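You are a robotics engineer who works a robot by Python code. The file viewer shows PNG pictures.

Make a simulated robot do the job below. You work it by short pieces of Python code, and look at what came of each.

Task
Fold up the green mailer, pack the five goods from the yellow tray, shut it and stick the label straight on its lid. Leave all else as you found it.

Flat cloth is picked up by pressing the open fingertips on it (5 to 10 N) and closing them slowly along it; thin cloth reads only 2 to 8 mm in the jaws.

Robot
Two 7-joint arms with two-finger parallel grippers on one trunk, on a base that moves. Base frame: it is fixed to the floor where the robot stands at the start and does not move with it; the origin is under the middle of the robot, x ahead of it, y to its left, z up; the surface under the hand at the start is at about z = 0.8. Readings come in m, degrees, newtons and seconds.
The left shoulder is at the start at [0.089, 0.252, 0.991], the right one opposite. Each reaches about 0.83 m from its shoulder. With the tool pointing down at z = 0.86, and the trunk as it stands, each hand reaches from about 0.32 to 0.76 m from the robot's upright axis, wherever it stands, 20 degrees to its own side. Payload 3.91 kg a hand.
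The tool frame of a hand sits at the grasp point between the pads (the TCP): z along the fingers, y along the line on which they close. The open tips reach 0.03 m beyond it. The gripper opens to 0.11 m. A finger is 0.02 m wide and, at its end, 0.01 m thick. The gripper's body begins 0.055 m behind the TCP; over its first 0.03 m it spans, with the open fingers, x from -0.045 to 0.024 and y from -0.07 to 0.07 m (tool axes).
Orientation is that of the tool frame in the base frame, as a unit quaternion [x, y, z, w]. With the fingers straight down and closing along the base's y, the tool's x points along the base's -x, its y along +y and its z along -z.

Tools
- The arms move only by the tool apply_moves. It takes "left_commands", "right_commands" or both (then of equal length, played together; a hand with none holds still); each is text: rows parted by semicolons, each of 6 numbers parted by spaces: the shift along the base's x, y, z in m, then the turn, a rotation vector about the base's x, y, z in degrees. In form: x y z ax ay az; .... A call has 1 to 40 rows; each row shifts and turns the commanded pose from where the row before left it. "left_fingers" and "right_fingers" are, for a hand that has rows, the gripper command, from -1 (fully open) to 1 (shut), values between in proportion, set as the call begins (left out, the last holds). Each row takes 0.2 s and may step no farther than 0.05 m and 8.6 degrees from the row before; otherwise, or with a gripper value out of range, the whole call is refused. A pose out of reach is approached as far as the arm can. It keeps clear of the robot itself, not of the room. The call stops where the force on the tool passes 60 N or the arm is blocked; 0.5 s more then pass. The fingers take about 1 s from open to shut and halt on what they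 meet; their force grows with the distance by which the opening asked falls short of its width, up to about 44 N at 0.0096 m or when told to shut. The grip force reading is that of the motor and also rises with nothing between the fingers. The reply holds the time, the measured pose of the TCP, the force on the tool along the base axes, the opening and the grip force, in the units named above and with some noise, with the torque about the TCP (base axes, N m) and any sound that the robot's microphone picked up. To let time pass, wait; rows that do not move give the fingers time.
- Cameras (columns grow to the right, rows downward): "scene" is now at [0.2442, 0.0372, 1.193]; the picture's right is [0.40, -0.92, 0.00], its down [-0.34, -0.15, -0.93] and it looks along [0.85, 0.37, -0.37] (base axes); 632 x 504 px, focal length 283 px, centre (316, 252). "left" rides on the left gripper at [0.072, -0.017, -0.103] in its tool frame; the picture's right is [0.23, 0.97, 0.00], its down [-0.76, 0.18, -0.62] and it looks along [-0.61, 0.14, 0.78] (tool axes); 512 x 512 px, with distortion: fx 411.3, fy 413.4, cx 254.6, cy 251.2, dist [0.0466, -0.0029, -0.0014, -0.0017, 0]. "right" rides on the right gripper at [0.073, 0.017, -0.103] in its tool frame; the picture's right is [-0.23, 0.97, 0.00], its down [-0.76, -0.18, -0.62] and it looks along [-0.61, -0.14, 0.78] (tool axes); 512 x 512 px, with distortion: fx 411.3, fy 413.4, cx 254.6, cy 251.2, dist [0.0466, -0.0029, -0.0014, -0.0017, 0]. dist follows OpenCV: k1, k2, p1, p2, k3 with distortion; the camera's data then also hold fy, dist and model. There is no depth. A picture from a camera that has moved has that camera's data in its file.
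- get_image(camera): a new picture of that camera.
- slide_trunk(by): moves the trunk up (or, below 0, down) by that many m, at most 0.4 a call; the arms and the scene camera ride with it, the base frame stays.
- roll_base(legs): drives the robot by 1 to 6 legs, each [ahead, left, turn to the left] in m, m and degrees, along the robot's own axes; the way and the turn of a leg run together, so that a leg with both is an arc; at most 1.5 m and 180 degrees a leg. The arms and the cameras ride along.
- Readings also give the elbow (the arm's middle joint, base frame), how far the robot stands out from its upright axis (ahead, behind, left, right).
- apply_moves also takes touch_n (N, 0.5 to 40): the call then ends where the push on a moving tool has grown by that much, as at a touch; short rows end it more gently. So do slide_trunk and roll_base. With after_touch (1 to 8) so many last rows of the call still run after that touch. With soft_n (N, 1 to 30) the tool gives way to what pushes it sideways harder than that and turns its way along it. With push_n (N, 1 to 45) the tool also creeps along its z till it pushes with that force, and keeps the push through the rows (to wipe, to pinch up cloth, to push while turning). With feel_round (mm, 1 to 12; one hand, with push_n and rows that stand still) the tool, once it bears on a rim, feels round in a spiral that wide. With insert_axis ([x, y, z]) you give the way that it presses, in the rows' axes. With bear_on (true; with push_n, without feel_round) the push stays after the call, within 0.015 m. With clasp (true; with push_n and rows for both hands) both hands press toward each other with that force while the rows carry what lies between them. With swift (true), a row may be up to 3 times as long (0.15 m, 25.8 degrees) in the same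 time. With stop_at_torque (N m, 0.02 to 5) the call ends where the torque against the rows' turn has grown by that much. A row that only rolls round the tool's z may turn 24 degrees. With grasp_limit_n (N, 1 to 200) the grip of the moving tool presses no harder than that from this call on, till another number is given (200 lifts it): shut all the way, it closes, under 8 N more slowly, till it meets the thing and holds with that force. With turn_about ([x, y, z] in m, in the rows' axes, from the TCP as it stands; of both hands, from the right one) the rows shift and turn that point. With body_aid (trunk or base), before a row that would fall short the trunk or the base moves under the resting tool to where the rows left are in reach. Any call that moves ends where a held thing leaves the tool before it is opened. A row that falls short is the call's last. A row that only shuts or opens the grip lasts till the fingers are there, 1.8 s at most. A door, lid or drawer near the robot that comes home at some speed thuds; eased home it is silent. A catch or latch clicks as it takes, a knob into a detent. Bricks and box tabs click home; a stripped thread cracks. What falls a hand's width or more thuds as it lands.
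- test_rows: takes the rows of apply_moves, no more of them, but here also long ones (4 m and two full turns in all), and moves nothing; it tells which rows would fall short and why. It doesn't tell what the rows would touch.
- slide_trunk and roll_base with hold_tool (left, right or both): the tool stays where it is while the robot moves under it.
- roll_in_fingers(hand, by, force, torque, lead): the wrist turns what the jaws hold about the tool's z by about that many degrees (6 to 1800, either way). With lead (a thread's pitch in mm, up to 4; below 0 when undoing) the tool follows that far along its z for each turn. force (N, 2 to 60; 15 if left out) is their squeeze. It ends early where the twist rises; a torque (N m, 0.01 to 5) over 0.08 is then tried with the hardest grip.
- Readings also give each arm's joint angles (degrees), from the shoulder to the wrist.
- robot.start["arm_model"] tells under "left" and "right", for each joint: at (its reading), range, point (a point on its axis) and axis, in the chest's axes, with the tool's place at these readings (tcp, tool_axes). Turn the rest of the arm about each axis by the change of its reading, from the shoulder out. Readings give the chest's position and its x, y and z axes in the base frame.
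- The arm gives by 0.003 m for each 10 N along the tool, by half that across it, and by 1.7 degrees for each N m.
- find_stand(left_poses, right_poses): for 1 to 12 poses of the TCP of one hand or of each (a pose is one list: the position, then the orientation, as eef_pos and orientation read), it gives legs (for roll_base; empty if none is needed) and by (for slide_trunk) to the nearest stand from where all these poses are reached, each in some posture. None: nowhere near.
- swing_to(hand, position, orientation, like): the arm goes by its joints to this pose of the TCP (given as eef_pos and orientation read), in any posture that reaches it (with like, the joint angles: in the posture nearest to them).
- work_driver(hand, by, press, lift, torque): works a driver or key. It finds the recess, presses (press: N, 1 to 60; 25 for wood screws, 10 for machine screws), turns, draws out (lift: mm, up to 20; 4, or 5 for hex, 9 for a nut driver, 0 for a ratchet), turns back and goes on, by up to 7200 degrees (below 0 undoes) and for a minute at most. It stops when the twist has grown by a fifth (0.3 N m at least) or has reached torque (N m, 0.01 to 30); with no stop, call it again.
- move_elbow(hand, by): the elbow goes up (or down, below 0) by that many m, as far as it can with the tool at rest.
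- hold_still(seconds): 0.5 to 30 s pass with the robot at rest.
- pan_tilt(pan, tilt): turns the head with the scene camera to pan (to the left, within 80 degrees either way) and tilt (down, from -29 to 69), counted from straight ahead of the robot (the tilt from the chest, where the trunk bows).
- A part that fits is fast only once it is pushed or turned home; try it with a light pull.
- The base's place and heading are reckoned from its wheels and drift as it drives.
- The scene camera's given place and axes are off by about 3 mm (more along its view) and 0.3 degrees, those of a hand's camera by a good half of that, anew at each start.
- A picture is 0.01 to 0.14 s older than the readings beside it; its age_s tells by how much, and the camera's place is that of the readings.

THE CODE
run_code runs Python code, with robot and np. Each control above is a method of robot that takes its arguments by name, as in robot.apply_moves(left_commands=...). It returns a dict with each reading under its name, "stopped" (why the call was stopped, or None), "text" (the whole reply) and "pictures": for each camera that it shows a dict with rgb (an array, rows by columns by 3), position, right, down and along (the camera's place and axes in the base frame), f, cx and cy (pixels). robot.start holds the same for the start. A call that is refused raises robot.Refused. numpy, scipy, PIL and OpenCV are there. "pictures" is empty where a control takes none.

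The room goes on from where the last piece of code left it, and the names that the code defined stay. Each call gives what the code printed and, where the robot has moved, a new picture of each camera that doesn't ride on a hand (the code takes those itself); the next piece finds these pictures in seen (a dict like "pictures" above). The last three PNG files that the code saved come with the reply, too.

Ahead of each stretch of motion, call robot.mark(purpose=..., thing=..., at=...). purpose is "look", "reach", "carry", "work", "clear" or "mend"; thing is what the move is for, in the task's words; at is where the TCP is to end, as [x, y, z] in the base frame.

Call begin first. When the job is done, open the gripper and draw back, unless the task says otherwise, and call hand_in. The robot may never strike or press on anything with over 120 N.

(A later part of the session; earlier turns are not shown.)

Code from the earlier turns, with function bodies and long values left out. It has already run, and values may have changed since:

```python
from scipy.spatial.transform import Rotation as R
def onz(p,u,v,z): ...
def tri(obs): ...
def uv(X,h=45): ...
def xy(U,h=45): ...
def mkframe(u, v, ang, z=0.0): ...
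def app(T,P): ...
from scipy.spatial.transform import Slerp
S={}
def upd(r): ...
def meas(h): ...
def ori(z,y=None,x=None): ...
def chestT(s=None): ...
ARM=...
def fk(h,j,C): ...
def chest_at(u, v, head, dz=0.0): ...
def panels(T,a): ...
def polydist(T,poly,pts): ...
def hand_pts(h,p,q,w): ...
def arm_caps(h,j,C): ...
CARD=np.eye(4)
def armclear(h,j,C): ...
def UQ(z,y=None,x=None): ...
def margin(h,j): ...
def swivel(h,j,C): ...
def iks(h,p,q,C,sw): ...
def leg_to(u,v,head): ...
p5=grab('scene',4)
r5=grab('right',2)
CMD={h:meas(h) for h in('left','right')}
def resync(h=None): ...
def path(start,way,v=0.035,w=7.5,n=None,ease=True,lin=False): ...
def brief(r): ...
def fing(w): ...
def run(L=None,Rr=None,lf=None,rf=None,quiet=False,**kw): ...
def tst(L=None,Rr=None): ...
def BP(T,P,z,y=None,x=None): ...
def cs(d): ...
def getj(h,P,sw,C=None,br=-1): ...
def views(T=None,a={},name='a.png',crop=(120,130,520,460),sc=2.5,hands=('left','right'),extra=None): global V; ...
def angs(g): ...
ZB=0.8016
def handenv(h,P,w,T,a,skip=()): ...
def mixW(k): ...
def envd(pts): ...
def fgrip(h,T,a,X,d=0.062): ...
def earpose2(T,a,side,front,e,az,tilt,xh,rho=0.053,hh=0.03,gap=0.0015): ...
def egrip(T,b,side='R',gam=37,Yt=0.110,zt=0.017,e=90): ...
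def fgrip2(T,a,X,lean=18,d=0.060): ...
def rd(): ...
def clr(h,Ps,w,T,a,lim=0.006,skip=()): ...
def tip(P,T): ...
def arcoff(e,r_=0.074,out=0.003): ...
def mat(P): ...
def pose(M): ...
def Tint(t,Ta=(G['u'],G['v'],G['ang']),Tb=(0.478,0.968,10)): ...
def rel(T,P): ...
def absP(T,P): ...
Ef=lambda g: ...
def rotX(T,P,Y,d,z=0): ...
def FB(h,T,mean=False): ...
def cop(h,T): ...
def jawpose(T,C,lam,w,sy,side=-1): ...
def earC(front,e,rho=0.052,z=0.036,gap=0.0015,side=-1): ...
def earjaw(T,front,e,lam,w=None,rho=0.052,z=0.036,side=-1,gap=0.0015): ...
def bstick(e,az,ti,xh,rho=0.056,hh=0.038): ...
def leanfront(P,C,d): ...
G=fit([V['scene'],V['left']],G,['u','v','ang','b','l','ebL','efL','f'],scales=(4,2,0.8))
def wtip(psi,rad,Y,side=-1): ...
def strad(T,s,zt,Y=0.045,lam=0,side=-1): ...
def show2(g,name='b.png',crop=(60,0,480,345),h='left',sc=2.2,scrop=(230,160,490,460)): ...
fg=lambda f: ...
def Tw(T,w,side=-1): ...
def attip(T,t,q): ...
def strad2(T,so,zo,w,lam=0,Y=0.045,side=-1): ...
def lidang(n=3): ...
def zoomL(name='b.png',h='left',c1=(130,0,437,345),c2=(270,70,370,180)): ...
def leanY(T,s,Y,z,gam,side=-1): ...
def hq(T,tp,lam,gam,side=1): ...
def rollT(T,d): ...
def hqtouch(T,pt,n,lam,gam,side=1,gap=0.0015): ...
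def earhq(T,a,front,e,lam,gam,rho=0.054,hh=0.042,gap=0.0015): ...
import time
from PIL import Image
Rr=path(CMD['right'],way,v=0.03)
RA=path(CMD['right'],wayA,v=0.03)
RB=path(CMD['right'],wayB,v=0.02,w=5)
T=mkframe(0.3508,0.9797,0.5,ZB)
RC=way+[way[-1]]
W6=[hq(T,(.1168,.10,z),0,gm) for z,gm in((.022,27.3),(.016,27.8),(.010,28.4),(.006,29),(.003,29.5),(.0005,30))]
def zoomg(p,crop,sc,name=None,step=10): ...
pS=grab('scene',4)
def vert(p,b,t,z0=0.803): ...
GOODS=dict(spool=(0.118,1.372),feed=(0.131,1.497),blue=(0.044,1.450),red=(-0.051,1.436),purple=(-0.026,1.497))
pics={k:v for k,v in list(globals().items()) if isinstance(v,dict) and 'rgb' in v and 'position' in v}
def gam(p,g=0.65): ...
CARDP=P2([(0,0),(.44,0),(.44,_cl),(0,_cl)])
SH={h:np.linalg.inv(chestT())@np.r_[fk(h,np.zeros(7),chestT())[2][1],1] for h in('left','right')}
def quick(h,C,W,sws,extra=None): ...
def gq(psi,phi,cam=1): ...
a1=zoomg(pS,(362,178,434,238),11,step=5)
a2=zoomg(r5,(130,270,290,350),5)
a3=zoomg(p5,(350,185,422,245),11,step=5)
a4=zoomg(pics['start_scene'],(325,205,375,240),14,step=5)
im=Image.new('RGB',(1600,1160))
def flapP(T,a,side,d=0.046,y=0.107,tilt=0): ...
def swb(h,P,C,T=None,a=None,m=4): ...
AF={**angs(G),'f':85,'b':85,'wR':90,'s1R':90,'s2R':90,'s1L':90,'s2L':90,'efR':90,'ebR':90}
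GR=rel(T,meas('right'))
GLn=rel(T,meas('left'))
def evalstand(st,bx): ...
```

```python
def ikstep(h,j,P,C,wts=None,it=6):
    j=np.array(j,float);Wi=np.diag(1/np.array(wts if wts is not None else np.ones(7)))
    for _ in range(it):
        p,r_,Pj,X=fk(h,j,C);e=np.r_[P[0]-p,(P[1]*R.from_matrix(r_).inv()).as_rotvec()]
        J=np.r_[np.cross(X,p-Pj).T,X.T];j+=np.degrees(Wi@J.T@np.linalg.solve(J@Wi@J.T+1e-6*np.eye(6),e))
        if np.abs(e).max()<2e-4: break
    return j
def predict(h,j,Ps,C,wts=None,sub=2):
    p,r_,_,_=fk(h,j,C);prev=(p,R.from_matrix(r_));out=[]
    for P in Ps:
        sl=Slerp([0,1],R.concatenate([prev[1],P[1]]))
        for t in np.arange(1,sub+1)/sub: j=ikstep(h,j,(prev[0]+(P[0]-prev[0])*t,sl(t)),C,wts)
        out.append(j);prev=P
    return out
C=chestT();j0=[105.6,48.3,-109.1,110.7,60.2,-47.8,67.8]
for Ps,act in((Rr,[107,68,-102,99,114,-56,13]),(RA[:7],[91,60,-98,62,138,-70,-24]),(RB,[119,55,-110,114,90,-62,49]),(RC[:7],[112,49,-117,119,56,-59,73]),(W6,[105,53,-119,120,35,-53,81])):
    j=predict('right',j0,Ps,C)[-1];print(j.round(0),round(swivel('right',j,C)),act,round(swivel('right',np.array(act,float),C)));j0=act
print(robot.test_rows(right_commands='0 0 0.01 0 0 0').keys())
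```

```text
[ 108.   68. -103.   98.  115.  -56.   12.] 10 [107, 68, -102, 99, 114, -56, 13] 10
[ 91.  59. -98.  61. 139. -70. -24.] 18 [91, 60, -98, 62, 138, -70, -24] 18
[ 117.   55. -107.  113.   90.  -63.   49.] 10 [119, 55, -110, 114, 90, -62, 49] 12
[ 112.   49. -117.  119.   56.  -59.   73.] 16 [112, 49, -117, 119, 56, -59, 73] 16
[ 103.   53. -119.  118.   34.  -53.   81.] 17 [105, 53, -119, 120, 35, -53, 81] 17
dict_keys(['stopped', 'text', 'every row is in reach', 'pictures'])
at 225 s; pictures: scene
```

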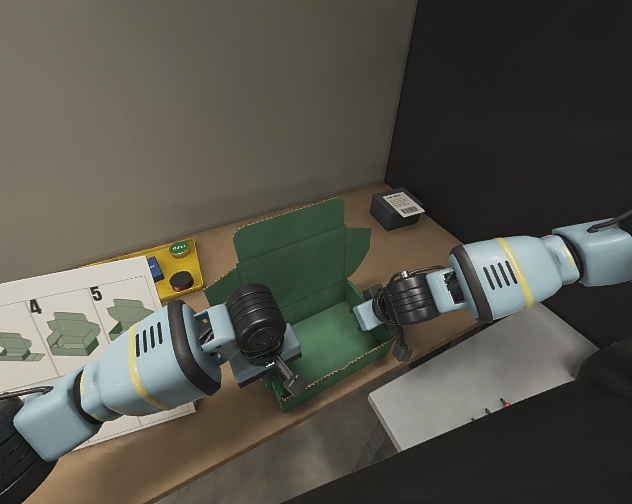

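```python
def armsim(h,j0,Ps,C,T=None,a=None,w=0.07,show=True,every=1):
    js=predict(h,j0,Ps,C);worst={}
    for i,(j,P) in enumerate(zip(js,Ps)):
        c,rr=arm_caps(h,j,C);d={'A'+k:(v-rr).min() for k,v in envd(c).items()}
        hp=hand_pts(h,*P,w);hb=np.vstack([hp[k] for k in('body','cam','wrist')])[::2];hf=np.vstack([hp['fp'],hp['fm']])[::3]
        d.update({'H'+k:v.min() for k,v in envd(hb).items()});d['Fcard']=polydist(CARD,CARDP,hf).min()
        if T is not None:
            pn=panels(T,a);d['Abox']=min((polydist(Tp,poly,c)-rr).min() for Tp,poly in pn.values());d['Hbox']=min(polydist(Tp,poly,hb).min() for Tp,poly in pn.values());d['Fbox']=min(polydist(Tp,poly,hf).min() for k,(Tp,poly) in pn.items() if k!='base')
        d['mar']=margin(h,j)/1000;d['err']=0.1-np.linalg.norm(fk(h,j,C)[0]-P[0])*10
        for k,v in d.items():
            if k not in worst or v<worst[k][0]: worst[k]=(v,i)
    if show: print('  n',len(Ps),'end',js[-1].round(0),'sw %.0f'%swivel(h,js[-1],C),{k:'%.0f@%d'%(v[0]*1000,v[1]) for k,v in worst.items() if v[0]<0.07})
    return js,worst
BX=(0.41,1.04,-20);Tb=mkframe(*BX,ZB)
PICK=dict(spool=(110,8),feed=(55,10),blue=(9,0),purple=(85,10),red=(96,0))
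PLACE=dict(spool=(-.064,.124),feed=(.064,.124),purple=(0,.112),blue=(.047,.053),red=(-.047,.053))
def pk(g,z=0.806,psi=None):
    q=gq(PICK[g][0] if psi is None else psi,PICK[g][1]);return (xy([*GOODS[g],z])-q.apply([0,0,.03]),q)
def pl(g,z=0.005): return hq(Tb,(*PLACE[g],z),0,PICK[g][1])
def at(u,v,z,psi,phi): q=gq(psi,phi);return (xy([u,v,z])-q.apply([0,0,.03]),q)
def lift(P,dz): return (P[0]+[0,0,dz],P[1])
def simpack(st,sw0,order=('spool','feed','blue','purple','red')):
    C=chest_at(*st);P0=at(0.21,1.17,1.10,70,5);j=getj('left',P0,sw0,C);print(st,'start',j.round(0));cur=P0
    for n,g in enumerate(order):
        mid=(PICK[g][0]+70)/2
        way=([] if n==0 else [lift(cur,.085),at(0.27,1.16,0.96,70,8),at(0.215,1.27,0.96,mid,6)])+[lift(pk(g),.11 if n else .15),lift(pk(g),.04),pk(g)]
        Ps=path(cur,way,v=0.045);print(g);js,_=armsim('left',j,Ps,C,Tb,AF);j=js[-1]
        way=[lift(pk(g),.05),lift(pk(g),.11),at(0.215,1.27,0.96,mid,6),at(0.27,1.16,0.96,70,8),lift(pl(g),.10),lift(pl(g),.05),pl(g)]
        Ps=path(pk(g),way,v=0.045);js,_=armsim('left',j,Ps,C,Tb,AF);j=js[-1];cur=pl(g)
simpack((0.13,0.74,0,0.03),45)
```

```text
(0.13, 0.74, 0, 0.03) start [ 162.   52. -131.  132.  111.  -74.   92.]
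spool
  n 14 end [ 124.   57. -150.   98.   82.  -44.  108.] sw 42 {'Acard': '45@13', 'Htray': '67@13', 'Fcard': '44@1', 'mar': '-4@10'}
  n 18 end [ 114.   15. -135.   92.   85.  -48.  105.] sw 38 {'Acard': '52@0', 'Hcard': '54@6', 'Abox': '26@17', 'Hbox': '10@17', 'Fbox': '1@17', 'mar': '-4@2'}
feed
  n 21 end [ 112.   54. -139.   67.  111.  -40.   15.] sw 42 {'Awall': '54@17', 'Hwall': '18@17', 'Hcard': '43@10', 'Htray': '66@20', 'Abox': '30@0', 'Hbox': '11@0', 'Fbox': '1@0', 'mar': '1@12'}
  n 24 end [ 107.   -4. -130.   65.   96.  -54.   95.] sw 35 {'Awall': '54@2', 'Hwall': '18@0', 'Hcard': '38@8', 'Abox': '36@23', 'Hbox': '12@23', 'Fbox': '1@23', 'mar': '1@7'}
blue
  n 26 end [ 120.   63. -148.   76.  111.  -46.  -34.] sw 44 {'Hwall': '57@22', 'Hcard': '24@15', 'Abox': '38@0', 'Hbox': '15@0', 'Fbox': '1@0', 'mar': '-3@19'}
  n 25 end [ 109.   -1. -129.   76.  102.  -53.   98.] sw 33 {'Hwall': '57@0', 'Hcard': '23@9', 'Abox': '56@24', 'Hbox': '18@24', 'Fbox': '18@24', 'mar': '-4@5'}
purple
  n 25 end [ 125.   69. -156.   74.  108.  -36.   37.] sw 48 {'Awall': '61@22', 'Acard': '70@24', 'Hwall': '43@21', 'Hcard': '38@13', 'Htray': '66@24', 'Abox': '58@0', 'Hbox': '40@0', 'Fbox': '18@0', 'mar': '-14@18'}
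  n 25 end [ 114.    3. -136.   83.   91.  -48.  106.] sw 41 {'Awall': '61@2', 'Hwall': '43@0', 'Hcard': '39@10', 'Abox': '39@24', 'Hbox': '25@24', 'Fbox': '37@24', 'mar': '-16@5'}
red
  n 24 end [ 198.  108. -193.   81.   74.  -75.   46.] sw -1 {'Acard': '-25@23', 'Hcard': '37@13', 'Abox': '43@0', 'Hbox': '27@0', 'Fbox': '33@10', 'mar': '-46@23'}
  n 23 end [ 116.   10. -137.   96.   95.  -44.  106.] sw 41 {'Acard': '-10@0', 'Hcard': '39@9', 'Abox': '53@22', 'Hbox': '18@22', 'Fbox': '18@22', 'mar': '-44@0'}
at 225 s; pictures: none, as the robot has not moved
```

```python
def bestcl(h,P,C,sws=(60,55,50,45,40,35,30,25,20)):
    for sw in sws:
        so=[j for j in iks(h,*P,C,sw) if margin(h,j)>4 and j[1]<80 and j[5]<0 and j[3]>25]
        if so:
            c,rr=arm_caps(h,so[0],C);return round((polydist(CARD,CARDP,c)-rr).min(),3),sw,int(so[0][3])
    return -1,0,0
t0=time.time();out=[]
for v in(0.73,0.76,0.79):
  for u in(0.0,0.08,0.15):
    for hd in(-10,0,10,20):
      for dz in(0.06,0.02):
        C=chest_at(u,v,hd,dz);o=[bestcl('left',pk(g),C) for g in('spool','red','feed','purple')]
        out.append((v,u,hd,dz,min(x[0] for x in o),o))
for v in(0.73,0.76,0.79):
    for x in sorted([x for x in out if x[0]==v],key=lambda x:-x[4])[:7]: print(x[:5],[(float(y[0]),y[1],y[2]) for y in x[5]])
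print(time.time()-t0)
```

```text
(0.73, 0.0, -10, 0.06, np.float64(0.048)) [(0.048, 40, 86), (0.065, 40, 78), (0.092, 50, 52), (0.079, 45, 70)]
(0.73, 0.08, 0, 0.06, np.float64(0.041)) [(0.041, 40, 86), (0.052, 40, 73), (0.081, 50, 49), (0.066, 45, 64)]
(0.73, 0.15, 0, 0.06, np.float64(0.041)) [(0.041, 40, 92), (0.047, 40, 72), (0.091, 50, 58), (0.063, 45, 64)]
(0.73, 0.0, 0, 0.06, np.float64(0.038)) [(0.038, 45, 74), (0.06, 45, 70), (0.046, 55, 29), (0.066, 45, 59)]
(0.73, 0.08, 0, 0.02, np.float64(0.038)) [(0.038, 35, 93), (0.042, 35, 80), (0.078, 45, 60), (0.06, 40, 72)]
(0.73, 0.0, 0, 0.02, np.float64(0.037)) [(0.037, 40, 82), (0.053, 40, 77), (0.061, 50, 45), (0.062, 40, 68)]
(0.73, 0.15, 10, 0.06, np.float64(0.031)) [(0.031, 40, 82), (0.043, 45, 63), (0.059, 50, 39), (0.053, 50, 53)]
(0.76, 0.0, -10, 0.06, np.float64(0.06)) [(0.06, 40, 92), (0.071, 35, 87), (0.106, 45, 64), (0.089, 40, 79)]
(0.76, 0.08, 0, 0.06, np.float64(0.053)) [(0.053, 40, 92), (0.065, 40, 81), (0.102, 45, 62), (0.076, 40, 74)]
(0.76, 0.0, 0, 0.06, np.float64(0.05)) [(0.05, 45, 81), (0.07, 40, 79), (0.086, 50, 47), (0.083, 45, 70)]
(0.76, 0.0, 0, 0.02, np.float64(0.049)) [(0.049, 40, 89), (0.061, 35, 85), (0.077, 45, 58), (0.077, 40, 77)]
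(0.76, 0.08, 0, 0.02, np.float64(0.046)) [(0.049, 35, 99), (0.046, 30, 88), (0.084, 40, 70), (0.067, 35, 81)]
(0.76, 0.08, 10, 0.06, np.float64(0.043)) [(0.043, 45, 82), (0.06, 45, 72), (0.072, 50, 44), (0.067, 45, 63)]
(0.76, 0.15, 10, 0.06, np.float64(0.042)) [(0.042, 40, 90), (0.05, 40, 73), (0.088, 50, 55), (0.065, 45, 65)]
(0.79, 0.08, 0, 0.06, np.float64(0.064)) [(0.064, 40, 98), (0.069, 35, 89), (0.117, 45, 71), (0.089, 40, 82)]
(0.79, 0.0, 0, 0.02, np.float64(0.061)) [(0.061, 40, 95), (0.067, 30, 93), (0.09, 45, 68), (0.087, 35, 86)]
(0.79, 0.0, 0, 0.06, np.float64(0.06)) [(0.06, 40, 88), (0.082, 40, 87), (0.101, 45, 59), (0.094, 40, 79)]
(0.79, 0.15, 10, 0.06, np.float64(0.053)) [(0.053, 40, 96), (0.062, 40, 82), (0.105, 45, 66), (0.073, 40, 75)]
(0.79, 0.08, 10, 0.06, np.float64(0.052)) [(0.052, 40, 88), (0.068, 40, 81), (0.096, 45, 57), (0.083, 45, 73)]
(0.79, 0.08, 10, 0.02, np.float64(0.052)) [(0.052, 40, 95), (0.058, 35, 88), (0.088, 45, 66), (0.076, 40, 80)]
(0.79, 0.0, 10, 0.02, np.float64(0.048)) [(0.048, 45, 83), (0.069, 40, 84), (0.072, 50, 51), (0.078, 40, 75)]
1.9292800426483154
at 225 s; pictures: none, as the robot has not moved
```

```python
def RB_(a,l,z):
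    x,y,h=S['robot x, y, heading'];c,s=cs(h);return np.array([x+a*c-l*s,y+a*s+l*c,z])
def RD_(a,l,z):
    c,s=cs(S['robot x, y, heading'][2]);return np.array([a*c-l*s,a*s+l*c,z])
q=ori(RD_(-.35,.55,-.75),None,RD_(.7,-.3,-.5))
def tp(a,l,z,q): return (RB_(a,l,z)-q.apply([0,0,.03]),q)
C=chestT()
for P in(tp(.25,-.25,.8,q),tp(.1,-.15,.8,q),tp(0,-.1,.8,q)): print(swb('right',P,C))
Ps=path(CMD['right'],[tp(.25,-.25,.8,q)],v=0.045,ease=False);n0=len(Ps)
P2_=[tp(.25-.02*k,-.25+.01*k,.8,q) for k in range(1,19)]
print(n0,tst(None,Ps+P2_))
```

```text
......463b|b|5778999...
..........|.|..........
..........|.|..........
19 right hand would fall short: row 28, 29, 30, 31, 32, 33, 34, 35, 36, 37 (row 28: joint 4 at its end (1 is at the shoulder); short by 0.023 m and 0.0 degrees; the last pose is in reach with the trunk moved by -0.4 m; with body_aid the robot looks for a place from which the rows are in reach)
at 225 s; pictures: scene
```

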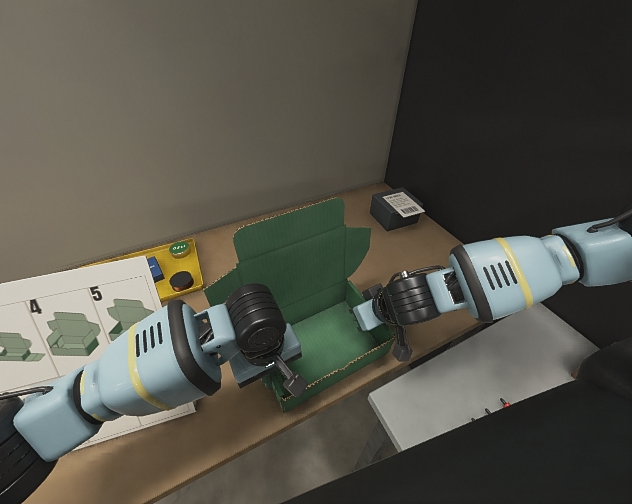

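```python
import re
def probe(a0,z,l0=-0.34,dl=0.0125,pitch=20):
    c,s=cs(pitch);q=ori(RD_(0,c,-s),None,RD_(1,0,0))
    Ps=[tp(.3,-.3,.82,ori(RD_(.2,.5,-.8),None,RD_(1,0,0.25))),tp(a0,l0,z,q)];n0=2
    Q=[tp(a0,l0+dl*k,z,q) for k in range(1,31)]
    t=tst(None,Ps+Q);m=re.search(r'row (\d+):([^;]*)',t)
    print(a0,z,(round(l0+dl*(int(m.group(1))-n0),3),m.group(2)) if m else t[:100])
for z in(0.78,0.72):
    for a0 in(0.12,0.08,0.04,0.0,-0.05,-0.1): probe(a0,z)
```

```text
0.12 0.78 (-0.34, ' joint 3, 7 at its end (1 is at the shoulder)')
0.08 0.78 (-0.34, ' joint 3, 7 at its end (1 is at the shoulder)')
0.04 0.78 (-0.34, ' joint 3, 7 at its end (1 is at the shoulder)')
0.0 0.78 (-0.34, ' joint 3, 7 at its end (1 is at the shoulder)')
-0.05 0.78 (-0.34, ' joint 3, 7 at its end (1 is at the shoulder)')
-0.1 0.78 (-0.34, ' joint 3, 7 at its end (1 is at the shoulder)')
0.12 0.72 (-0.34, ' joint 3, 7 at its end (1 is at the shoulder)')
0.08 0.72 (-0.34, ' joint 3, 7 at its end (1 is at the shoulder)')
0.04 0.72 (-0.34, ' joint 7 at its end (1 is at the shoulder)')
0.0 0.72 (-0.34, ' joint 3, 7 at its end (1 is at the shoulder)')
-0.05 0.72 (-0.34, ' joint 7 at its end (1 is at the shoulder)')
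-0.1 0.72 (-0.34, ' joint 3, 7 at its end (1 is at the shoulder)')
at 225 s; pictures: scene
```

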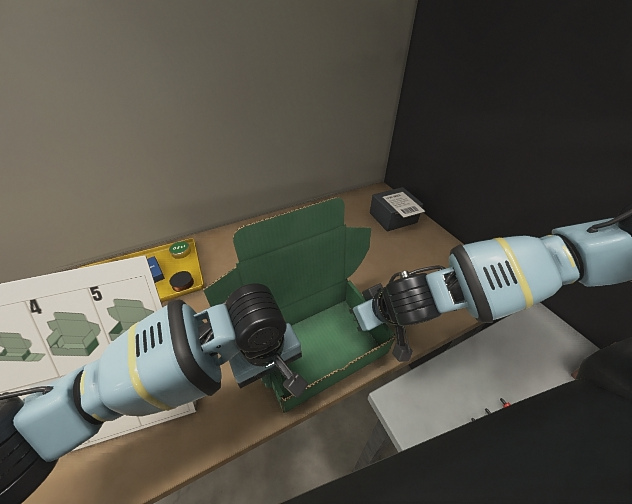

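```python
def probe(a0,z,l0=-0.30,dl=0.01,pitch=20,xs=-1,yaw=0):
    c,s=cs(pitch);cy,sy=cs(yaw);zz=RD_(-c*sy,c*cy,-s);q=ori(zz,None,np.array([0,0,xs*1.])-zz*zz[2]*xs)
    Ps=[tp(.25,-.3,.82,q),tp(a0,l0,z,q)];n0=2
    Q=[tp(a0,l0+dl*k,z,q) for k in range(1,35)]
    t=tst(None,Ps+Q);m=re.search(r'row (\d+):([^;]*)',t)
    print(a0,z,(int(m.group(1)),round(l0+dl*(int(m.group(1))-n0),3),m.group(2)) if m else t[:100])
for xs in(-1,1): probe(0.04,0.78,xs=xs)
```

```text
0.04 0.78 (24, -0.08, " the arm would meet the robot's body")
0.04 0.78 (27, -0.05, " the arm would meet the robot's body")
at 225 s; pictures: scene
```

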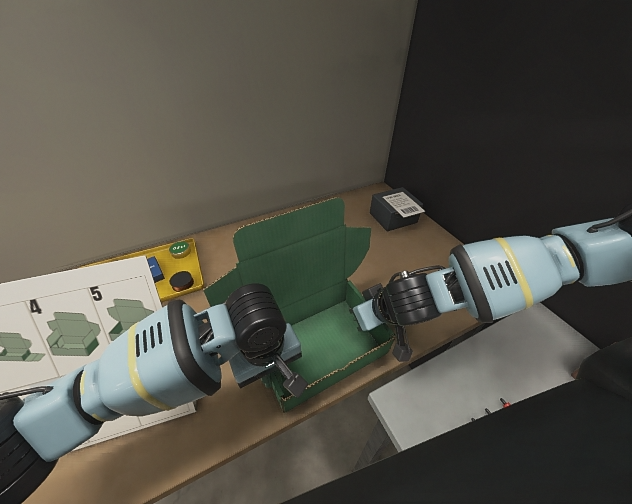

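```python
for z in(0.80,0.72,0.62):
    for a0 in(0.16,0.12,0.08,0.04,0.0,-0.05,-0.1): probe(a0,z,xs=1)
```

```text
0.16 0.8 every row is in reach
0.12 0.8 every row is in reach
0.08 0.8 (24, -0.08, " the arm would meet the robot's body")
0.04 0.8 (23, -0.09, " the arm would meet the robot's body")
0.0 0.8 (23, -0.09, " the arm would meet the robot's body")
-0.05 0.8 (20, -0.12, " the arm would meet the robot's body")
-0.1 0.8 (17, -0.15, " the arm would meet the robot's body")
0.16 0.72 every row is in reach
0.12 0.72 every row is in reach
0.08 0.72 every row is in reach
0.04 0.72 every row is in reach
0.0 0.72 (23, -0.09, " the arm would meet the robot's body")
-0.05 0.72 (17, -0.15, " the arm would meet the robot's body")
-0.1 0.72 (16, -0.16, " the arm would meet the robot's body")
0.16 0.62 every row is in reach
0.12 0.62 every row is in reach
0.08 0.62 (29, -0.03, " the arm would meet the robot's body")
0.04 0.62 (20, -0.12, " the arm would meet the robot's body")
0.0 0.62 (17, -0.15, " the arm would meet the robot's body")
-0.05 0.62 (16, -0.16, " the arm would meet the robot's body")
-0.1 0.62 (17, -0.15, " the arm would meet the robot's body")
at 225 s; pictures: scene
```

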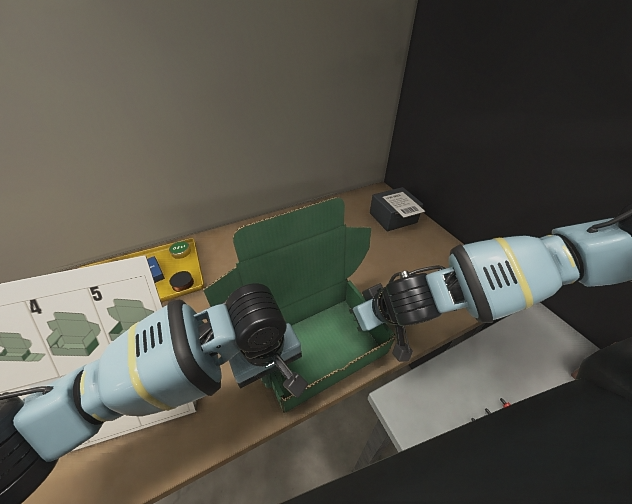

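```python
def ikstep(h,j,P,C,wts=None,it=8):
    j=np.array(j,float);lo,hi=ARM[h]['rng'].T;wi=np.ones(7)
    for _ in range(it):
        p,r_,Pj,X=fk(h,j,C);e=np.r_[P[0]-p,(P[1]*R.from_matrix(r_).inv()).as_rotvec()]
        if np.abs(e).max()<2e-4: break
        J=np.r_[np.cross(X,p-Pj).T,X.T];j+=np.degrees(wi*(J.T@np.linalg.solve((J*wi)@J.T+1e-6*np.eye(6),e)))
        b=(j<lo+1)|(j>hi-1);wi[b]=0;j=np.clip(j,lo+1,hi-1)
    return j
BX=(0.40,1.04,-20);Tb=mkframe(*BX,ZB)
for st,sw in(((0.10,0.775,0,0.06),30),((0.10,0.775,0,0.06),40)): simpack(st,sw)
```

```text
(0.1, 0.775, 0, 0.06) start [ 152.   43. -128.  132.  108.  -68.  100.]
spool
  n 14 end [ 114.   51. -146.   98.   77.  -44.  118.] sw 42 {'Acard': '60@13', 'Htray': '67@13', 'Fcard': '44@1', 'mar': '1@5'}
  n 17 end [ 106.   10. -132.   86.   83.  -50.  107.] sw 34 {'Acard': '67@0', 'Hcard': '53@6', 'Abox': '24@16', 'Hbox': '10@16', 'Fbox': '1@16', 'mar': '1@1'}
feed
  n 20 end [ 106.   51. -137.   69.  105.  -37.   25.] sw 43 {'Awall': '54@18', 'Hwall': '18@16', 'Hcard': '39@10', 'Htray': '66@19', 'Abox': '27@0', 'Hbox': '11@0', 'Fbox': '1@0', 'mar': '5@11'}
  n 24 end [  97.  -10. -127.   53.   94.  -56.   93.] sw 30 {'Awall': '54@1', 'Hwall': '18@0', 'Hcard': '38@8', 'Abox': '36@23', 'Hbox': '12@23', 'Fbox': '1@23', 'mar': '4@7'}
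blue
  n 26 end [ 112.   60. -144.   80.  106.  -43.  -25.] sw 44 {'Hwall': '57@22', 'Hcard': '24@15', 'Abox': '38@0', 'Hbox': '15@0', 'Fbox': '1@0', 'mar': '1@17'}
  n 25 end [  99.   -6. -125.   66.   98.  -56.   98.] sw 26 {'Hwall': '57@0', 'Hcard': '20@9', 'Abox': '56@23', 'Hbox': '18@24', 'Fbox': '18@24', 'mar': '1@2'}
purple
  n 25 end [ 113.   69. -146.   79.   94.  -36.   52.] sw 44 {'Awall': '61@23', 'Hwall': '43@21', 'Hcard': '36@13', 'Htray': '66@24', 'Abox': '56@0', 'Hbox': '40@0', 'Fbox': '18@0', 'mar': '1@14'}
  n 24 end [ 101.    1. -127.   75.   83.  -55.  106.] sw 29 {'Awall': '61@0', 'Hwall': '43@0', 'Hcard': '34@9', 'Abox': '34@23', 'Hbox': '25@23', 'Fbox': '23@12', 'mar': '1@0'}
red
  n 24 end [ 116.   75. -146.   86.   98.  -44.   58.] sw 40 {'Acard': '69@23', 'Hcard': '37@13', 'Abox': '36@0', 'Hbox': '27@0', 'Fbox': '26@10', 'mar': '1@20'}
  n 23 end [ 102.    9. -125.   89.   85.  -54.  108.] sw 25 {'Hcard': '38@9', 'Abox': '47@22', 'Hbox': '18@22', 'Fbox': '18@22', 'mar': '1@0'}
(0.1, 0.775, 0, 0.06) start [ 161.   37. -139.  132.  113.  -59.   97.]
spool
  n 14 end [ 114.   51. -146.   98.   77.  -44.  118.] sw 42 {'Acard': '60@13', 'Htray': '67@13', 'Fcard': '44@1', 'mar': '1@1'}
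  n 17 end [ 106.   10. -132.   86.   83.  -50.  107.] sw 34 {'Acard': '67@0', 'Hcard': '53@6', 'Abox': '24@16', 'Hbox': '10@16', 'Fbox': '1@16', 'mar': '1@1'}
feed
  n 20 end [ 106.   51. -137.   69.  105.  -37.   25.] sw 43 {'Awall': '54@18', 'Hwall': '18@16', 'Hcard': '39@10', 'Htray': '66@19', 'Abox': '27@0', 'Hbox': '11@0', 'Fbox': '1@0', 'mar': '5@11'}
  n 24 end [  97.  -10. -127.   53.   94.  -56.   93.] sw 30 {'Awall': '54@1', 'Hwall': '18@0', 'Hcard': '38@8', 'Abox': '36@23', 'Hbox': '12@23', 'Fbox': '1@23', 'mar': '4@7'}
blue
  n 26 end [ 112.   60. -144.   80.  106.  -43.  -25.] sw 44 {'Hwall': '57@22', 'Hcard': '24@15', 'Abox': '38@0', 'Hbox': '15@0', 'Fbox': '1@0', 'mar': '1@17'}
  n 25 end [  99.   -6. -125.   66.   98.  -56.   98.] sw 26 {'Hwall': '57@0', 'Hcard': '20@9', 'Abox': '56@23', 'Hbox': '18@24', 'Fbox': '18@24', 'mar': '1@2'}
purple
  n 25 end [ 113.   69. -146.   79.   94.  -36.   52.] sw 44 {'Awall': '61@23', 'Hwall': '43@21', 'Hcard': '36@13', 'Htray': '66@24', 'Abox': '56@0', 'Hbox': '40@0', 'Fbox': '18@0', 'mar': '1@14'}
  n 24 end [ 101.    1. -127.   75.   83.  -55.  106.] sw 29 {'Awall': '61@0', 'Hwall': '43@0', 'Hcard': '34@9', 'Abox': '34@23', 'Hbox': '25@23', 'Fbox': '23@12', 'mar': '1@0'}
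red
  n 24 end [ 116.   75. -146.   86.   98.  -44.   58.] sw 40 {'Acard': '69@23', 'Hcard': '37@13', 'Abox': '36@0', 'Hbox': '27@0', 'Fbox': '26@10', 'mar': '1@20'}
  n 23 end [ 102.    9. -125.   89.   85.  -54.  108.] sw 25 {'Hcard': '38@9', 'Abox': '47@22', 'Hbox': '18@22', 'Fbox': '18@22', 'mar': '1@0'}
at 225 s; pictures: none, as the robot has not moved
```

```python
T0=mkframe(0.3493,0.9802,0.5,ZB);BX=(0.40,1.04,-20);Tb=mkframe(*BX,ZB)
gl=rel(T0,CMD['left']);gr=rel(T0,meas('right'));print(gl[0],gr[0])
fr=[0,0,.08,.27,.5,.73,.92,1,1];hz=[0,.006,.010,.011,.011,.011,.008,.003,0]
Ts=[mkframe(0.3493+(BX[0]-0.3493)*f,0.9802+(BX[1]-0.9802)*f,0.5+(BX[2]-0.5)*f,ZB+h_) for f,h_ in zip(fr,hz)]
LC=[absP(t,gl) for t in Ts];RCy=[absP(t,gr) for t in Ts]
C=chestT()
armsim('left',S['left_joint angles'],LC,C,w=0.009);armsim('right',S['right_joint angles'],RCy,C,w=0.009)
print(min(min(envd(app(Tp,poly))['card'].min() for Tp,poly in panels(t,AF).values()) for t in Ts))
print(tst(LC,RCy))
```

```text
[-0.1148  0.0531  0.044 ] [0.118  0.0861 0.0399]
  n 9 end [ 87.  -5. -80.  61.  63. -89.  54.] sw -23 {'Acard': '50@5', 'mar': '17@1'}
  n 9 end [ 105.   57. -117.  114.   38.  -58.   90.] sw 17 {'mar': '24@2'}
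0.0682854145719295
every row is in reach
at 225 s; pictures: scene
```

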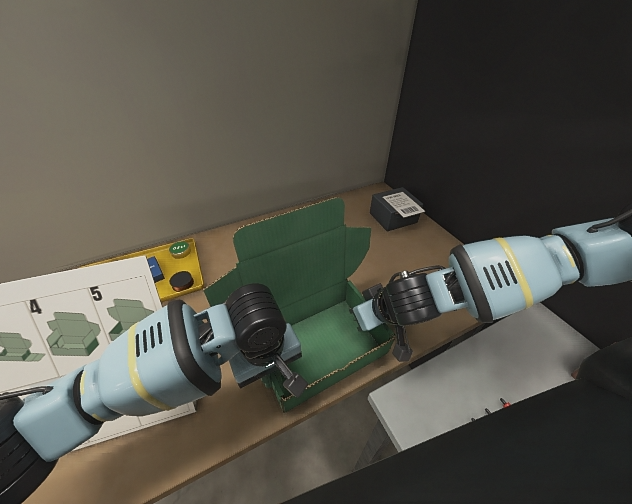

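```python
robot.mark(purpose='carry',thing='green mailer, to where it is packed',at=[float(x) for x in RCy[-1][0]])
r=run(LC,RCy)
views(Tb,AF,'a.png',crop=(200,160,520,440),sc=3)
```

```text
t=226.9 stopped=None
 l [0.3101 1.1311 0.8456] dcmd [-0.1  1.9  0. ] 0.2deg F(uv) [-3.5  0.8 -0.4] T(uv) [0.06 0.01 0.01] w 0.0089 ff 44.2 | j [ 87.  -6. -80.  60.  63. -88.  54.] sw -23 card 0.052
 r [0.5416 1.0805 0.8415] dcmd [1.2 0.  0. ] 0.1deg F(uv) [ 2.5 -0.7  0.6] T(uv) [-0.03 -0.03 -0.11] w 0.0090 ff 23.1 | j [ 104.   57. -116.  114.   37.  -58.   90.] sw 17 wall 0.106
 EXTRA: left joints allow a turn about the tool's z of: [230.0, -130.0] | right joints allow a turn about the tool's z of: [90.0, -280.0] chest z 1.196
at 227 s; pictures: scene, a.png
```

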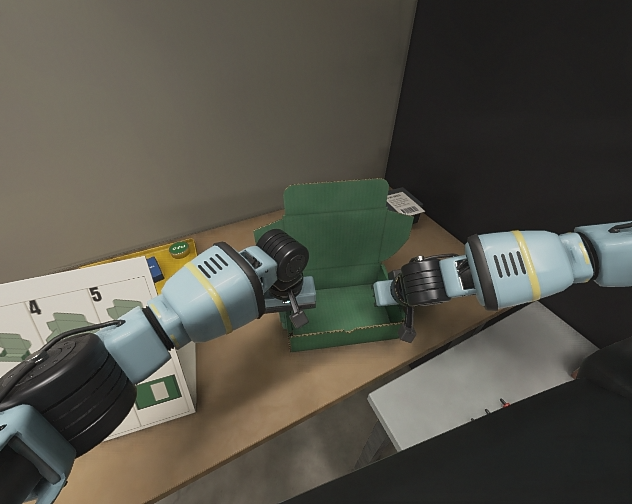

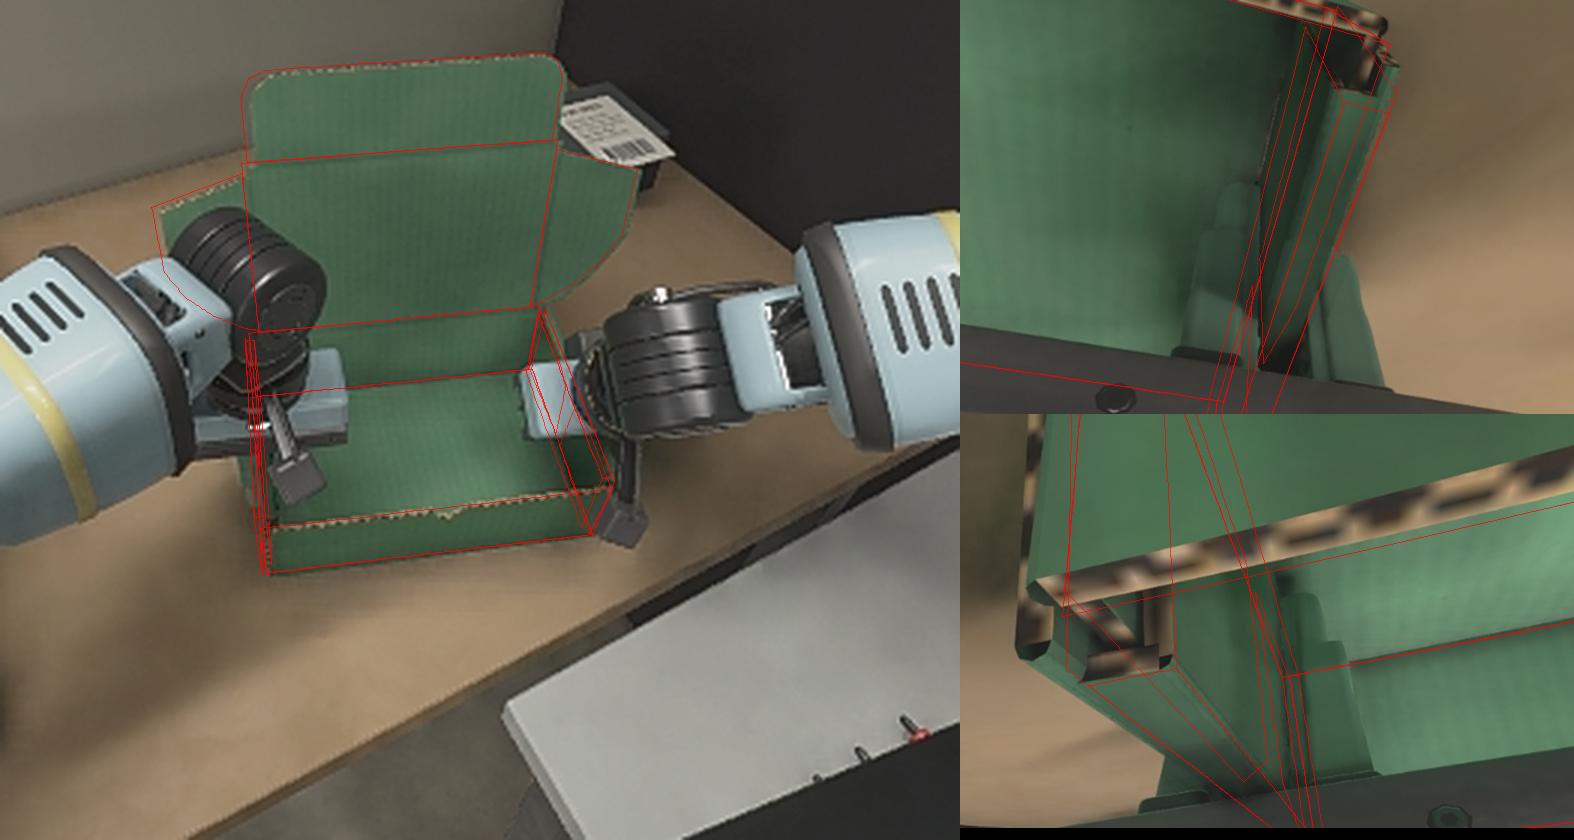

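```python
robot.mark(purpose='clear',thing='green mailer',at=[float(x) for x in CMD['left'][0]+[0,0,.06]])
r=run([CMD['left']],[CMD['right']],lf=fing(0.034),rf=fing(0.034),grasp_limit_n=200)
assert S['left_gripper_width']>0.025 and S['right_gripper_width']>0.025
r=upd(robot.slide_trunk(by=0.06));resync();brief(r)
print(S['chest position'],S['chest axes'],S['trunk travel left (down, up)'],S['stands out']);print(chest_at(0.16,0.641,35.9,0.06).round(3))
views(Tb,AF,'a.png',crop=(200,160,520,440),sc=3)
```

```text
t=227.4 stopped=None
 l [0.3113 1.1314 0.8454] dcmd [ 1.1  2.3 -0.2] 0.4deg F(uv) [0.6 0.4 0. ] T(uv) [ 0.   -0.03  0.  ] w 0.0339 ff 0.0 | j [ 87.  -6. -80.  60.  63. -88.  54.] sw -23 card 0.051
 r [0.5398 1.0809 0.8424] dcmd [-0.5  0.4  0.9] 0.3deg F(uv) [-0.1  0.4 -0.5] T(uv) [-0.01 -0.02  0.01] w 0.0342 ff 0.1 | j [ 104.   57. -116.  114.   37.  -58.   90.] sw 17 wall 0.107
 EXTRA: left joints allow a turn about the tool's z of: [230.0, -130.0] | right joints allow a turn about the tool's z of: [90.0, -280.0] chest z 1.196
t=228.7 stopped=None
 l [0.3102 1.1307 0.9044] dcmd [0. 0. 0.] 0.0deg F(uv) [0.4 0.4 0.4] T(uv) [ 0.01  0.01 -0.02] w 0.0339 ff 0.0 | j [ 66. -15. -54.  45.  37. -94.  37.] sw -52 card 0.104
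 r [0.5405 1.0805 0.8998] dcmd [0. 0. 0.] 0.0deg F(uv) [-0.   0.3  0.6] T(uv) [-0.06  0.03  0.03] w 0.0342 ff 0.0 | j [ 56.  53. -67. 106.  35. -69.  66.] sw -11 bons 0.091 chest z 1.257
[0.5581, 0.3354, 1.2567] [[0.8, 0.5797, -0.1548], [-0.5867, 0.8098, 0.0001], [0.1254, 0.0907, 0.9879]] [-0.507, 0.007] [0.56, 0.28, 0.319, 0.579]
[[ 0.778 -0.586  0.225  0.582]
 [ 0.563  0.81   0.163  0.351]
 [-0.278  0.     0.961  1.259]
 [ 0.     0.     0.     1.   ]]
at 229 s; pictures: scene, a.png
```

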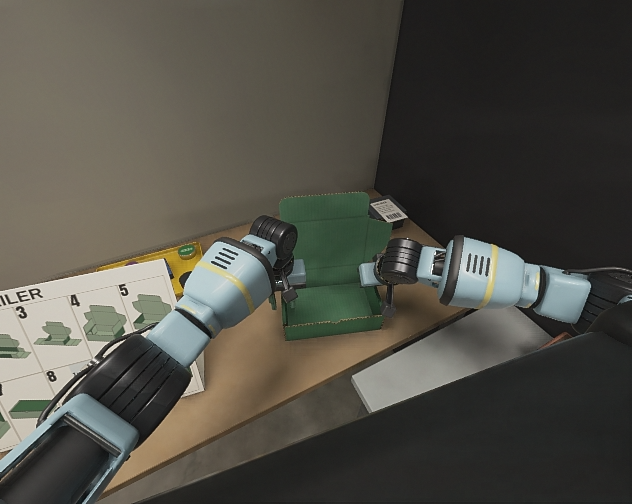

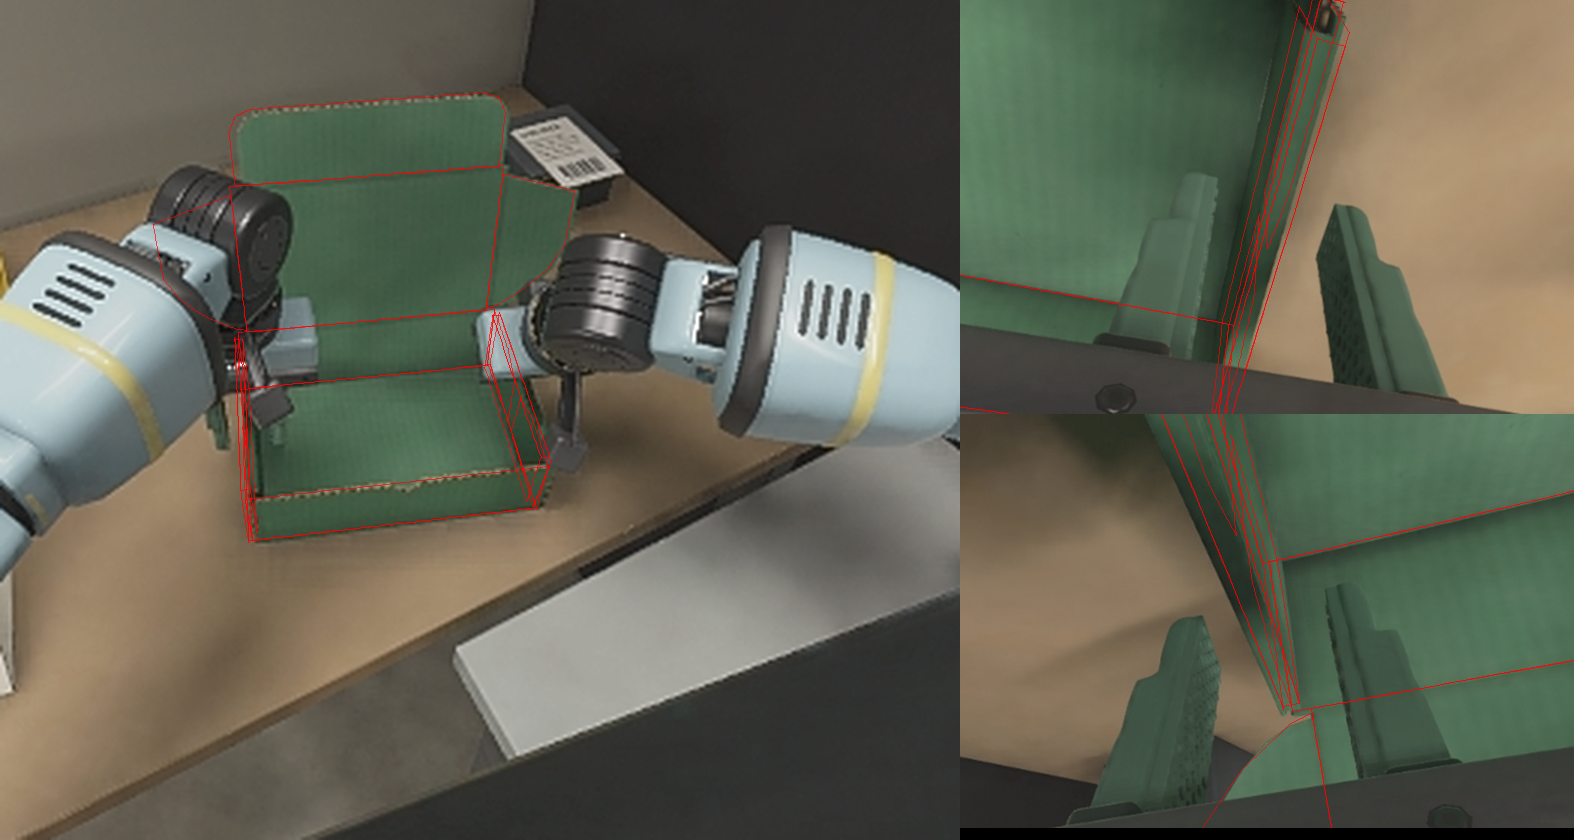

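```python
def standT(u,v,head):
    T_=np.eye(4);T_[:3,:3]=R.from_euler('z',head,degrees=True).as_matrix();T_[:3,3]=xy([u,v,0]);return T_
def baseT():
    x,y,h=S['robot x, y, heading'];T_=np.eye(4);T_[:3,:3]=R.from_euler('z',h,degrees=True).as_matrix();T_[:2,3]=x,y;return T_
CREL=np.linalg.inv(baseT())@chestT();print(CREL.round(3),uv(baseT()[:3,3]))
chest_old=chest_at
def chest_at(u,v,head,dz=None): return standT(u,v,head)@CREL if dz is None else chest_old(u,v,head,dz)
for z in(0.80,0.76):
    for a0 in(0.16,0.12,0.08,0.04,0.0,-0.05): probe(a0,z,xs=1)
PICK.update(feed=(65,15))
out=[]
for v in(0.76,0.78,0.80):
  for u in(0.04,0.08,0.12,0.16):
    for hd in(-10,-5,0,5,10):
        C=chest_at(u,v,hd);o=[bestcl('left',pk(g),C) for g in('spool','red','feed','purple')]+[bestcl('left',pl('feed'),C,(30,))]
        out.append((v,u,hd,min(x[0] for x in o),o))
for v in(0.76,0.78,0.80):
    for x in sorted([x for x in out if x[0]==v],key=lambda x:-x[3])[:6]: print(x[:4],[(float(y[0]),y[1],y[2]) for y in x[4]])
```

```text
[[ 0.988 -0.     0.155 -0.009]
 [ 0.     1.    -0.     0.001]
 [-0.155  0.     0.988  1.257]
 [ 0.     0.     0.     1.   ]] [0.1597 0.6411 0.    ]
0.16 0.8 every row is in reach
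0.12 0.8 every row is in reach
0.08 0.8 every row is in reach
0.04 0.8 (24, -0.08, " the arm would meet the robot's body")
0.0 0.8 (18, -0.14, " the arm would meet the robot's body")
-0.05 0.8 (16, -0.16, " the arm would meet the robot's body")
0.16 0.76 every row is in reach
0.12 0.76 every row is in reach
0.08 0.76 every row is in reach
0.04 0.76 (27, -0.05, " the arm would meet the robot's body")
0.0 0.76 (17, -0.15, " the arm would meet the robot's body")
-0.05 0.76 (16, -0.16, " the arm would meet the robot's body")
(0.76, 0.08, -5, np.float64(0.051)) [(0.051, 40, 91), (0.063, 40, 80), (0.091, 45, 66), (0.074, 40, 72), (0.113, 30, 43)]
(0.76, 0.12, 0, np.float64(0.046)) [(0.046, 40, 90), (0.055, 40, 76), (0.085, 45, 64), (0.071, 45, 68), (0.118, 30, 53)]
(0.76, 0.08, 0, np.float64(0.045)) [(0.045, 40, 86), (0.058, 40, 75), (0.084, 50, 59), (0.072, 45, 67), (0.125, 30, 28)]
(0.76, 0.16, 0, np.float64(0.041)) [(0.041, 35, 94), (0.052, 40, 75), (0.086, 45, 67), (0.068, 45, 68), (0.124, 30, 68)]
(0.76, 0.16, 5, np.float64(0.04)) [(0.04, 40, 89), (0.053, 45, 71), (0.077, 45, 61), (0.062, 45, 63), (0.125, 30, 61)]
(0.76, 0.12, 5, np.float64(0.039)) [(0.039, 40, 85), (0.056, 45, 71), (0.076, 50, 56), (0.063, 45, 62), (0.121, 30, 43)]
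(0.78, 0.08, -5, np.float64(0.058)) [(0.058, 40, 95), (0.064, 35, 85), (0.103, 45, 72), (0.083, 40, 78), (0.108, 30, 45)]
(0.78, 0.12, 0, np.float64(0.053)) [(0.053, 40, 94), (0.063, 40, 82), (0.096, 45, 70), (0.075, 40, 74), (0.113, 30, 55)]
(0.78, 0.12, 5, np.float64(0.047)) [(0.047, 40, 89), (0.058, 40, 77), (0.086, 45, 63), (0.074, 45, 69), (0.116, 30, 46)]
(0.78, 0.16, 5, np.float64(0.047)) [(0.047, 40, 93), (0.055, 40, 77), (0.088, 45, 68), (0.071, 45, 70), (0.12, 30, 63)]
(0.78, 0.16, 10, np.float64(0.041)) [(0.041, 40, 88), (0.056, 45, 72), (0.078, 45, 60), (0.064, 45, 64), (0.121, 30, 56)]
(0.78, 0.04, -10, -1) [(0.062, 40, 95), (-1.0, 0, 0), (0.109, 45, 73), (0.09, 40, 81), (0.107, 30, 32)]
(0.8, 0.12, 0, np.float64(0.057)) [(0.057, 35, 99), (0.063, 35, 87), (0.107, 45, 76), (0.083, 40, 80), (0.109, 30, 56)]
(0.8, 0.12, 5, np.float64(0.055)) [(0.055, 40, 94), (0.067, 40, 83), (0.098, 45, 70), (0.078, 40, 75), (0.111, 30, 48)]
(0.8, 0.16, 5, np.float64(0.054)) [(0.054, 40, 98), (0.063, 40, 83), (0.099, 45, 74), (0.074, 40, 76), (0.117, 30, 64)]
(0.8, 0.16, 10, np.float64(0.048)) [(0.048, 40, 93), (0.058, 40, 78), (0.09, 45, 67), (0.074, 45, 71), (0.117, 30, 58)]
(0.8, 0.04, -10, -1) [(0.067, 35, 99), (-1.0, 0, 0), (0.114, 40, 78), (0.093, 35, 86), (0.099, 30, 34)]
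(0.8, 0.04, -5, -1) [(0.064, 40, 94), (0.076, 35, 89), (0.111, 45, 73), (0.095, 40, 82), (-1.0, 0, 0)]
at 229 s; pictures: scene
```

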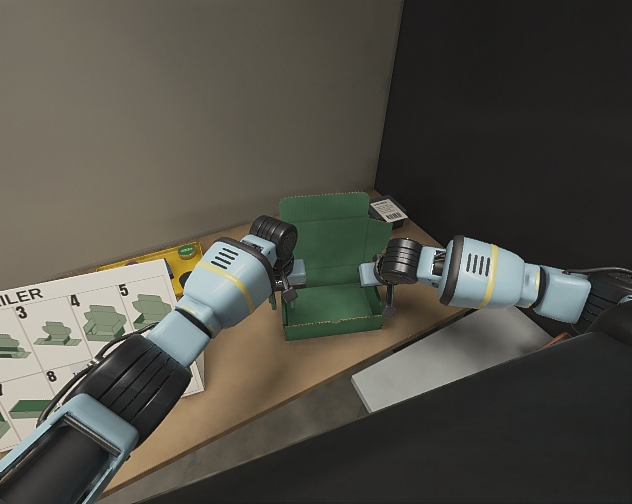

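```python
ST1=(0.11,0.785,0);B1=standT(*ST1);B0=baseT();C=chestT();C1=chest_at(*ST1)
P0=at(0.235,1.17,1.09,75,5);P0n=pose(B0@np.linalg.inv(B1)@mat(P0));print(uv(P0n[0]))
jT=getj('left',P0,33,C1);print(jT.round(0))
LU=path(CMD['left'],[lift(CMD['left'],0.045)],n=4);RU=path(CMD['right'],[hq(Tb,(0.122,0.085,0.105),0,24),hq(Tb,(0.14,0.05,0.15),0,12)],n=4)
jl=armsim('left',S['left_joint angles'],LU,C,Tb,AF,w=0.034)[0][-1];jr=armsim('right',S['right_joint angles'],RU,C,Tb,AF,w=0.034)[0][-1]
def jcheck(h,js,Cs,T,a,w=0.07):
    worst={}
    for i,(j,C_) in enumerate(zip(js,Cs)):
        p_,r_,_,_=fk(h,j,C_);c,rr=arm_caps(h,j,C_);hp=np.vstack(list(hand_pts(h,p_,R.from_matrix(r_),w).values()))[::3]
        d={'A'+k:(v-rr).min() for k,v in envd(c).items()};d.update({'H'+k:v.min() for k,v in envd(hp).items()})
        pn=panels(T,a);d['Abox']=min((polydist(Tp,poly,c)-rr).min() for Tp,poly in pn.values());d['Hbox']=min(polydist(Tp,poly,hp).min() for Tp,poly in pn.values())
        for k,v in d.items():
            if k not in worst or v<worst[k][0]: worst[k]=(v,i)
    print(h,{k:'%.0f@%d'%(v[0]*1000,v[1]) for k,v in worst.items() if v[0]<0.09})
ts=np.linspace(0,1,21);jcheck('left',[jl+(jT-jl)*t for t in ts],[C]*21,Tb,AF)
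print(np.array([uv(fk('left',jl+(jT-jl)*t,C)[0]) for t in ts[::2]]).round(3))
Cs=[chest_at(0.16+(ST1[0]-0.16)*t,0.641+(ST1[1]-0.641)*t,35.9*(1-t)) for t in ts]
jcheck('left',[jT]*21,Cs,Tb,AF);jcheck('right',[jr]*21,Cs,Tb,AF);print(leg_to(*ST1))
```

```text
[0.0361 1.0238 1.1199]
[ 142.   37. -129.  125.  108.  -66.  104.]
  n 4 end [  69.  -14.  -52.   50.   39. -100.   39.] sw -52 {'Fbox': '16@0', 'mar': '8@0'}
  n 4 end [ 65.  58. -62. 111.  63. -88.  58.] sw -13 {'Fbox': '20@0', 'mar': '27@3'}
left {'Hcard': '79@14', 'Abox': '83@0', 'Hbox': '53@0'}
[[0.31  1.131 0.949]
 [0.312 1.158 1.007]
 [0.31  1.17  1.055]
 [0.3   1.169 1.091]
 [0.281 1.162 1.114]
 [0.253 1.151 1.126]
 [0.216 1.137 1.13 ]
 [0.172 1.119 1.13 ]
 [0.124 1.094 1.127]
 [0.078 1.063 1.124]
 [0.036 1.024 1.12 ]]
left {'Hcard': '61@15'}
right {'Hbox': '75@2'}
[0.10735330629339306, 0.1115048847178493, -35.9]
at 229 s; pictures: none, as the robot has not moved
```

```python
robot.mark(purpose='clear',thing='green mailer',at=[float(x) for x in LU[-1][0]])
r=run(LU,RU,lf=fing(0.066))
robot.mark(purpose='reach',thing='goods in the yellow tray',at=[float(x) for x in P0[0]])
r=upd(robot.swing_to(hand='left',position=[float(x) for x in P0n[0]],orientation=[float(x) for x in P0n[1].as_quat()],like=[float(x) for x in jT]));resync('left');brief(r)
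jcheck('left',[np.array(S['left_joint angles'])]*21,Cs,Tb,AF)
```

```text
t=230.6 stopped=None
 l [0.3096 1.1316 0.951 ] dcmd [-0.6  0.8  1.6] 0.3deg F(uv) [0.1 0.2 0.2] T(uv) [0.   0.   0.01] w 0.0660 ff 0.1 | j [  68.  -14.  -52.   51.   38. -100.   39.] sw -52 card 0.111
 r [0.5461 1.034  0.9807] dcmd [-0.4  0.8 -0.2] 0.5deg F(uv) [-0.1  0.4 -0.6] T(uv) [ 0.01  0.   -0.03] w 0.0342 ff 0.1 | j [ 64.  58. -61. 111.  62. -88.  58.] sw -13 wall 0.114
 EXTRA: left joints allow a turn about the tool's z of: [220.0, -50.0] | right joints allow a turn about the tool's z of: [130.0, -230.0] chest z 1.257
t=234.0 stopped=None
 l [0.0368 1.0235 1.1208] dcmd [0. 0. 0.] 0.0deg F(uv) [-0.3 -0.   0.1] T(uv) [ 0.   -0.03  0.03] w 0.0660 ff 0.0 | j [ 139.   38. -126.  125.  106.  -68.  105.] sw 30 card 0.267
 r [0.5465 1.0334 0.98  ] dcmd [-0.   0.2 -0.9] 0.5deg F(uv) [ 0.4  0.1 -0.3] T(uv) [ 0.01 -0.01  0.  ] w 0.0342 ff 0.1 | j [ 63.  58. -62. 111.  62. -87.  58.] sw -13 wall 0.114 chest z 1.258
left {'Hcard': '59@15'}
at 234 s; pictures: scene
```

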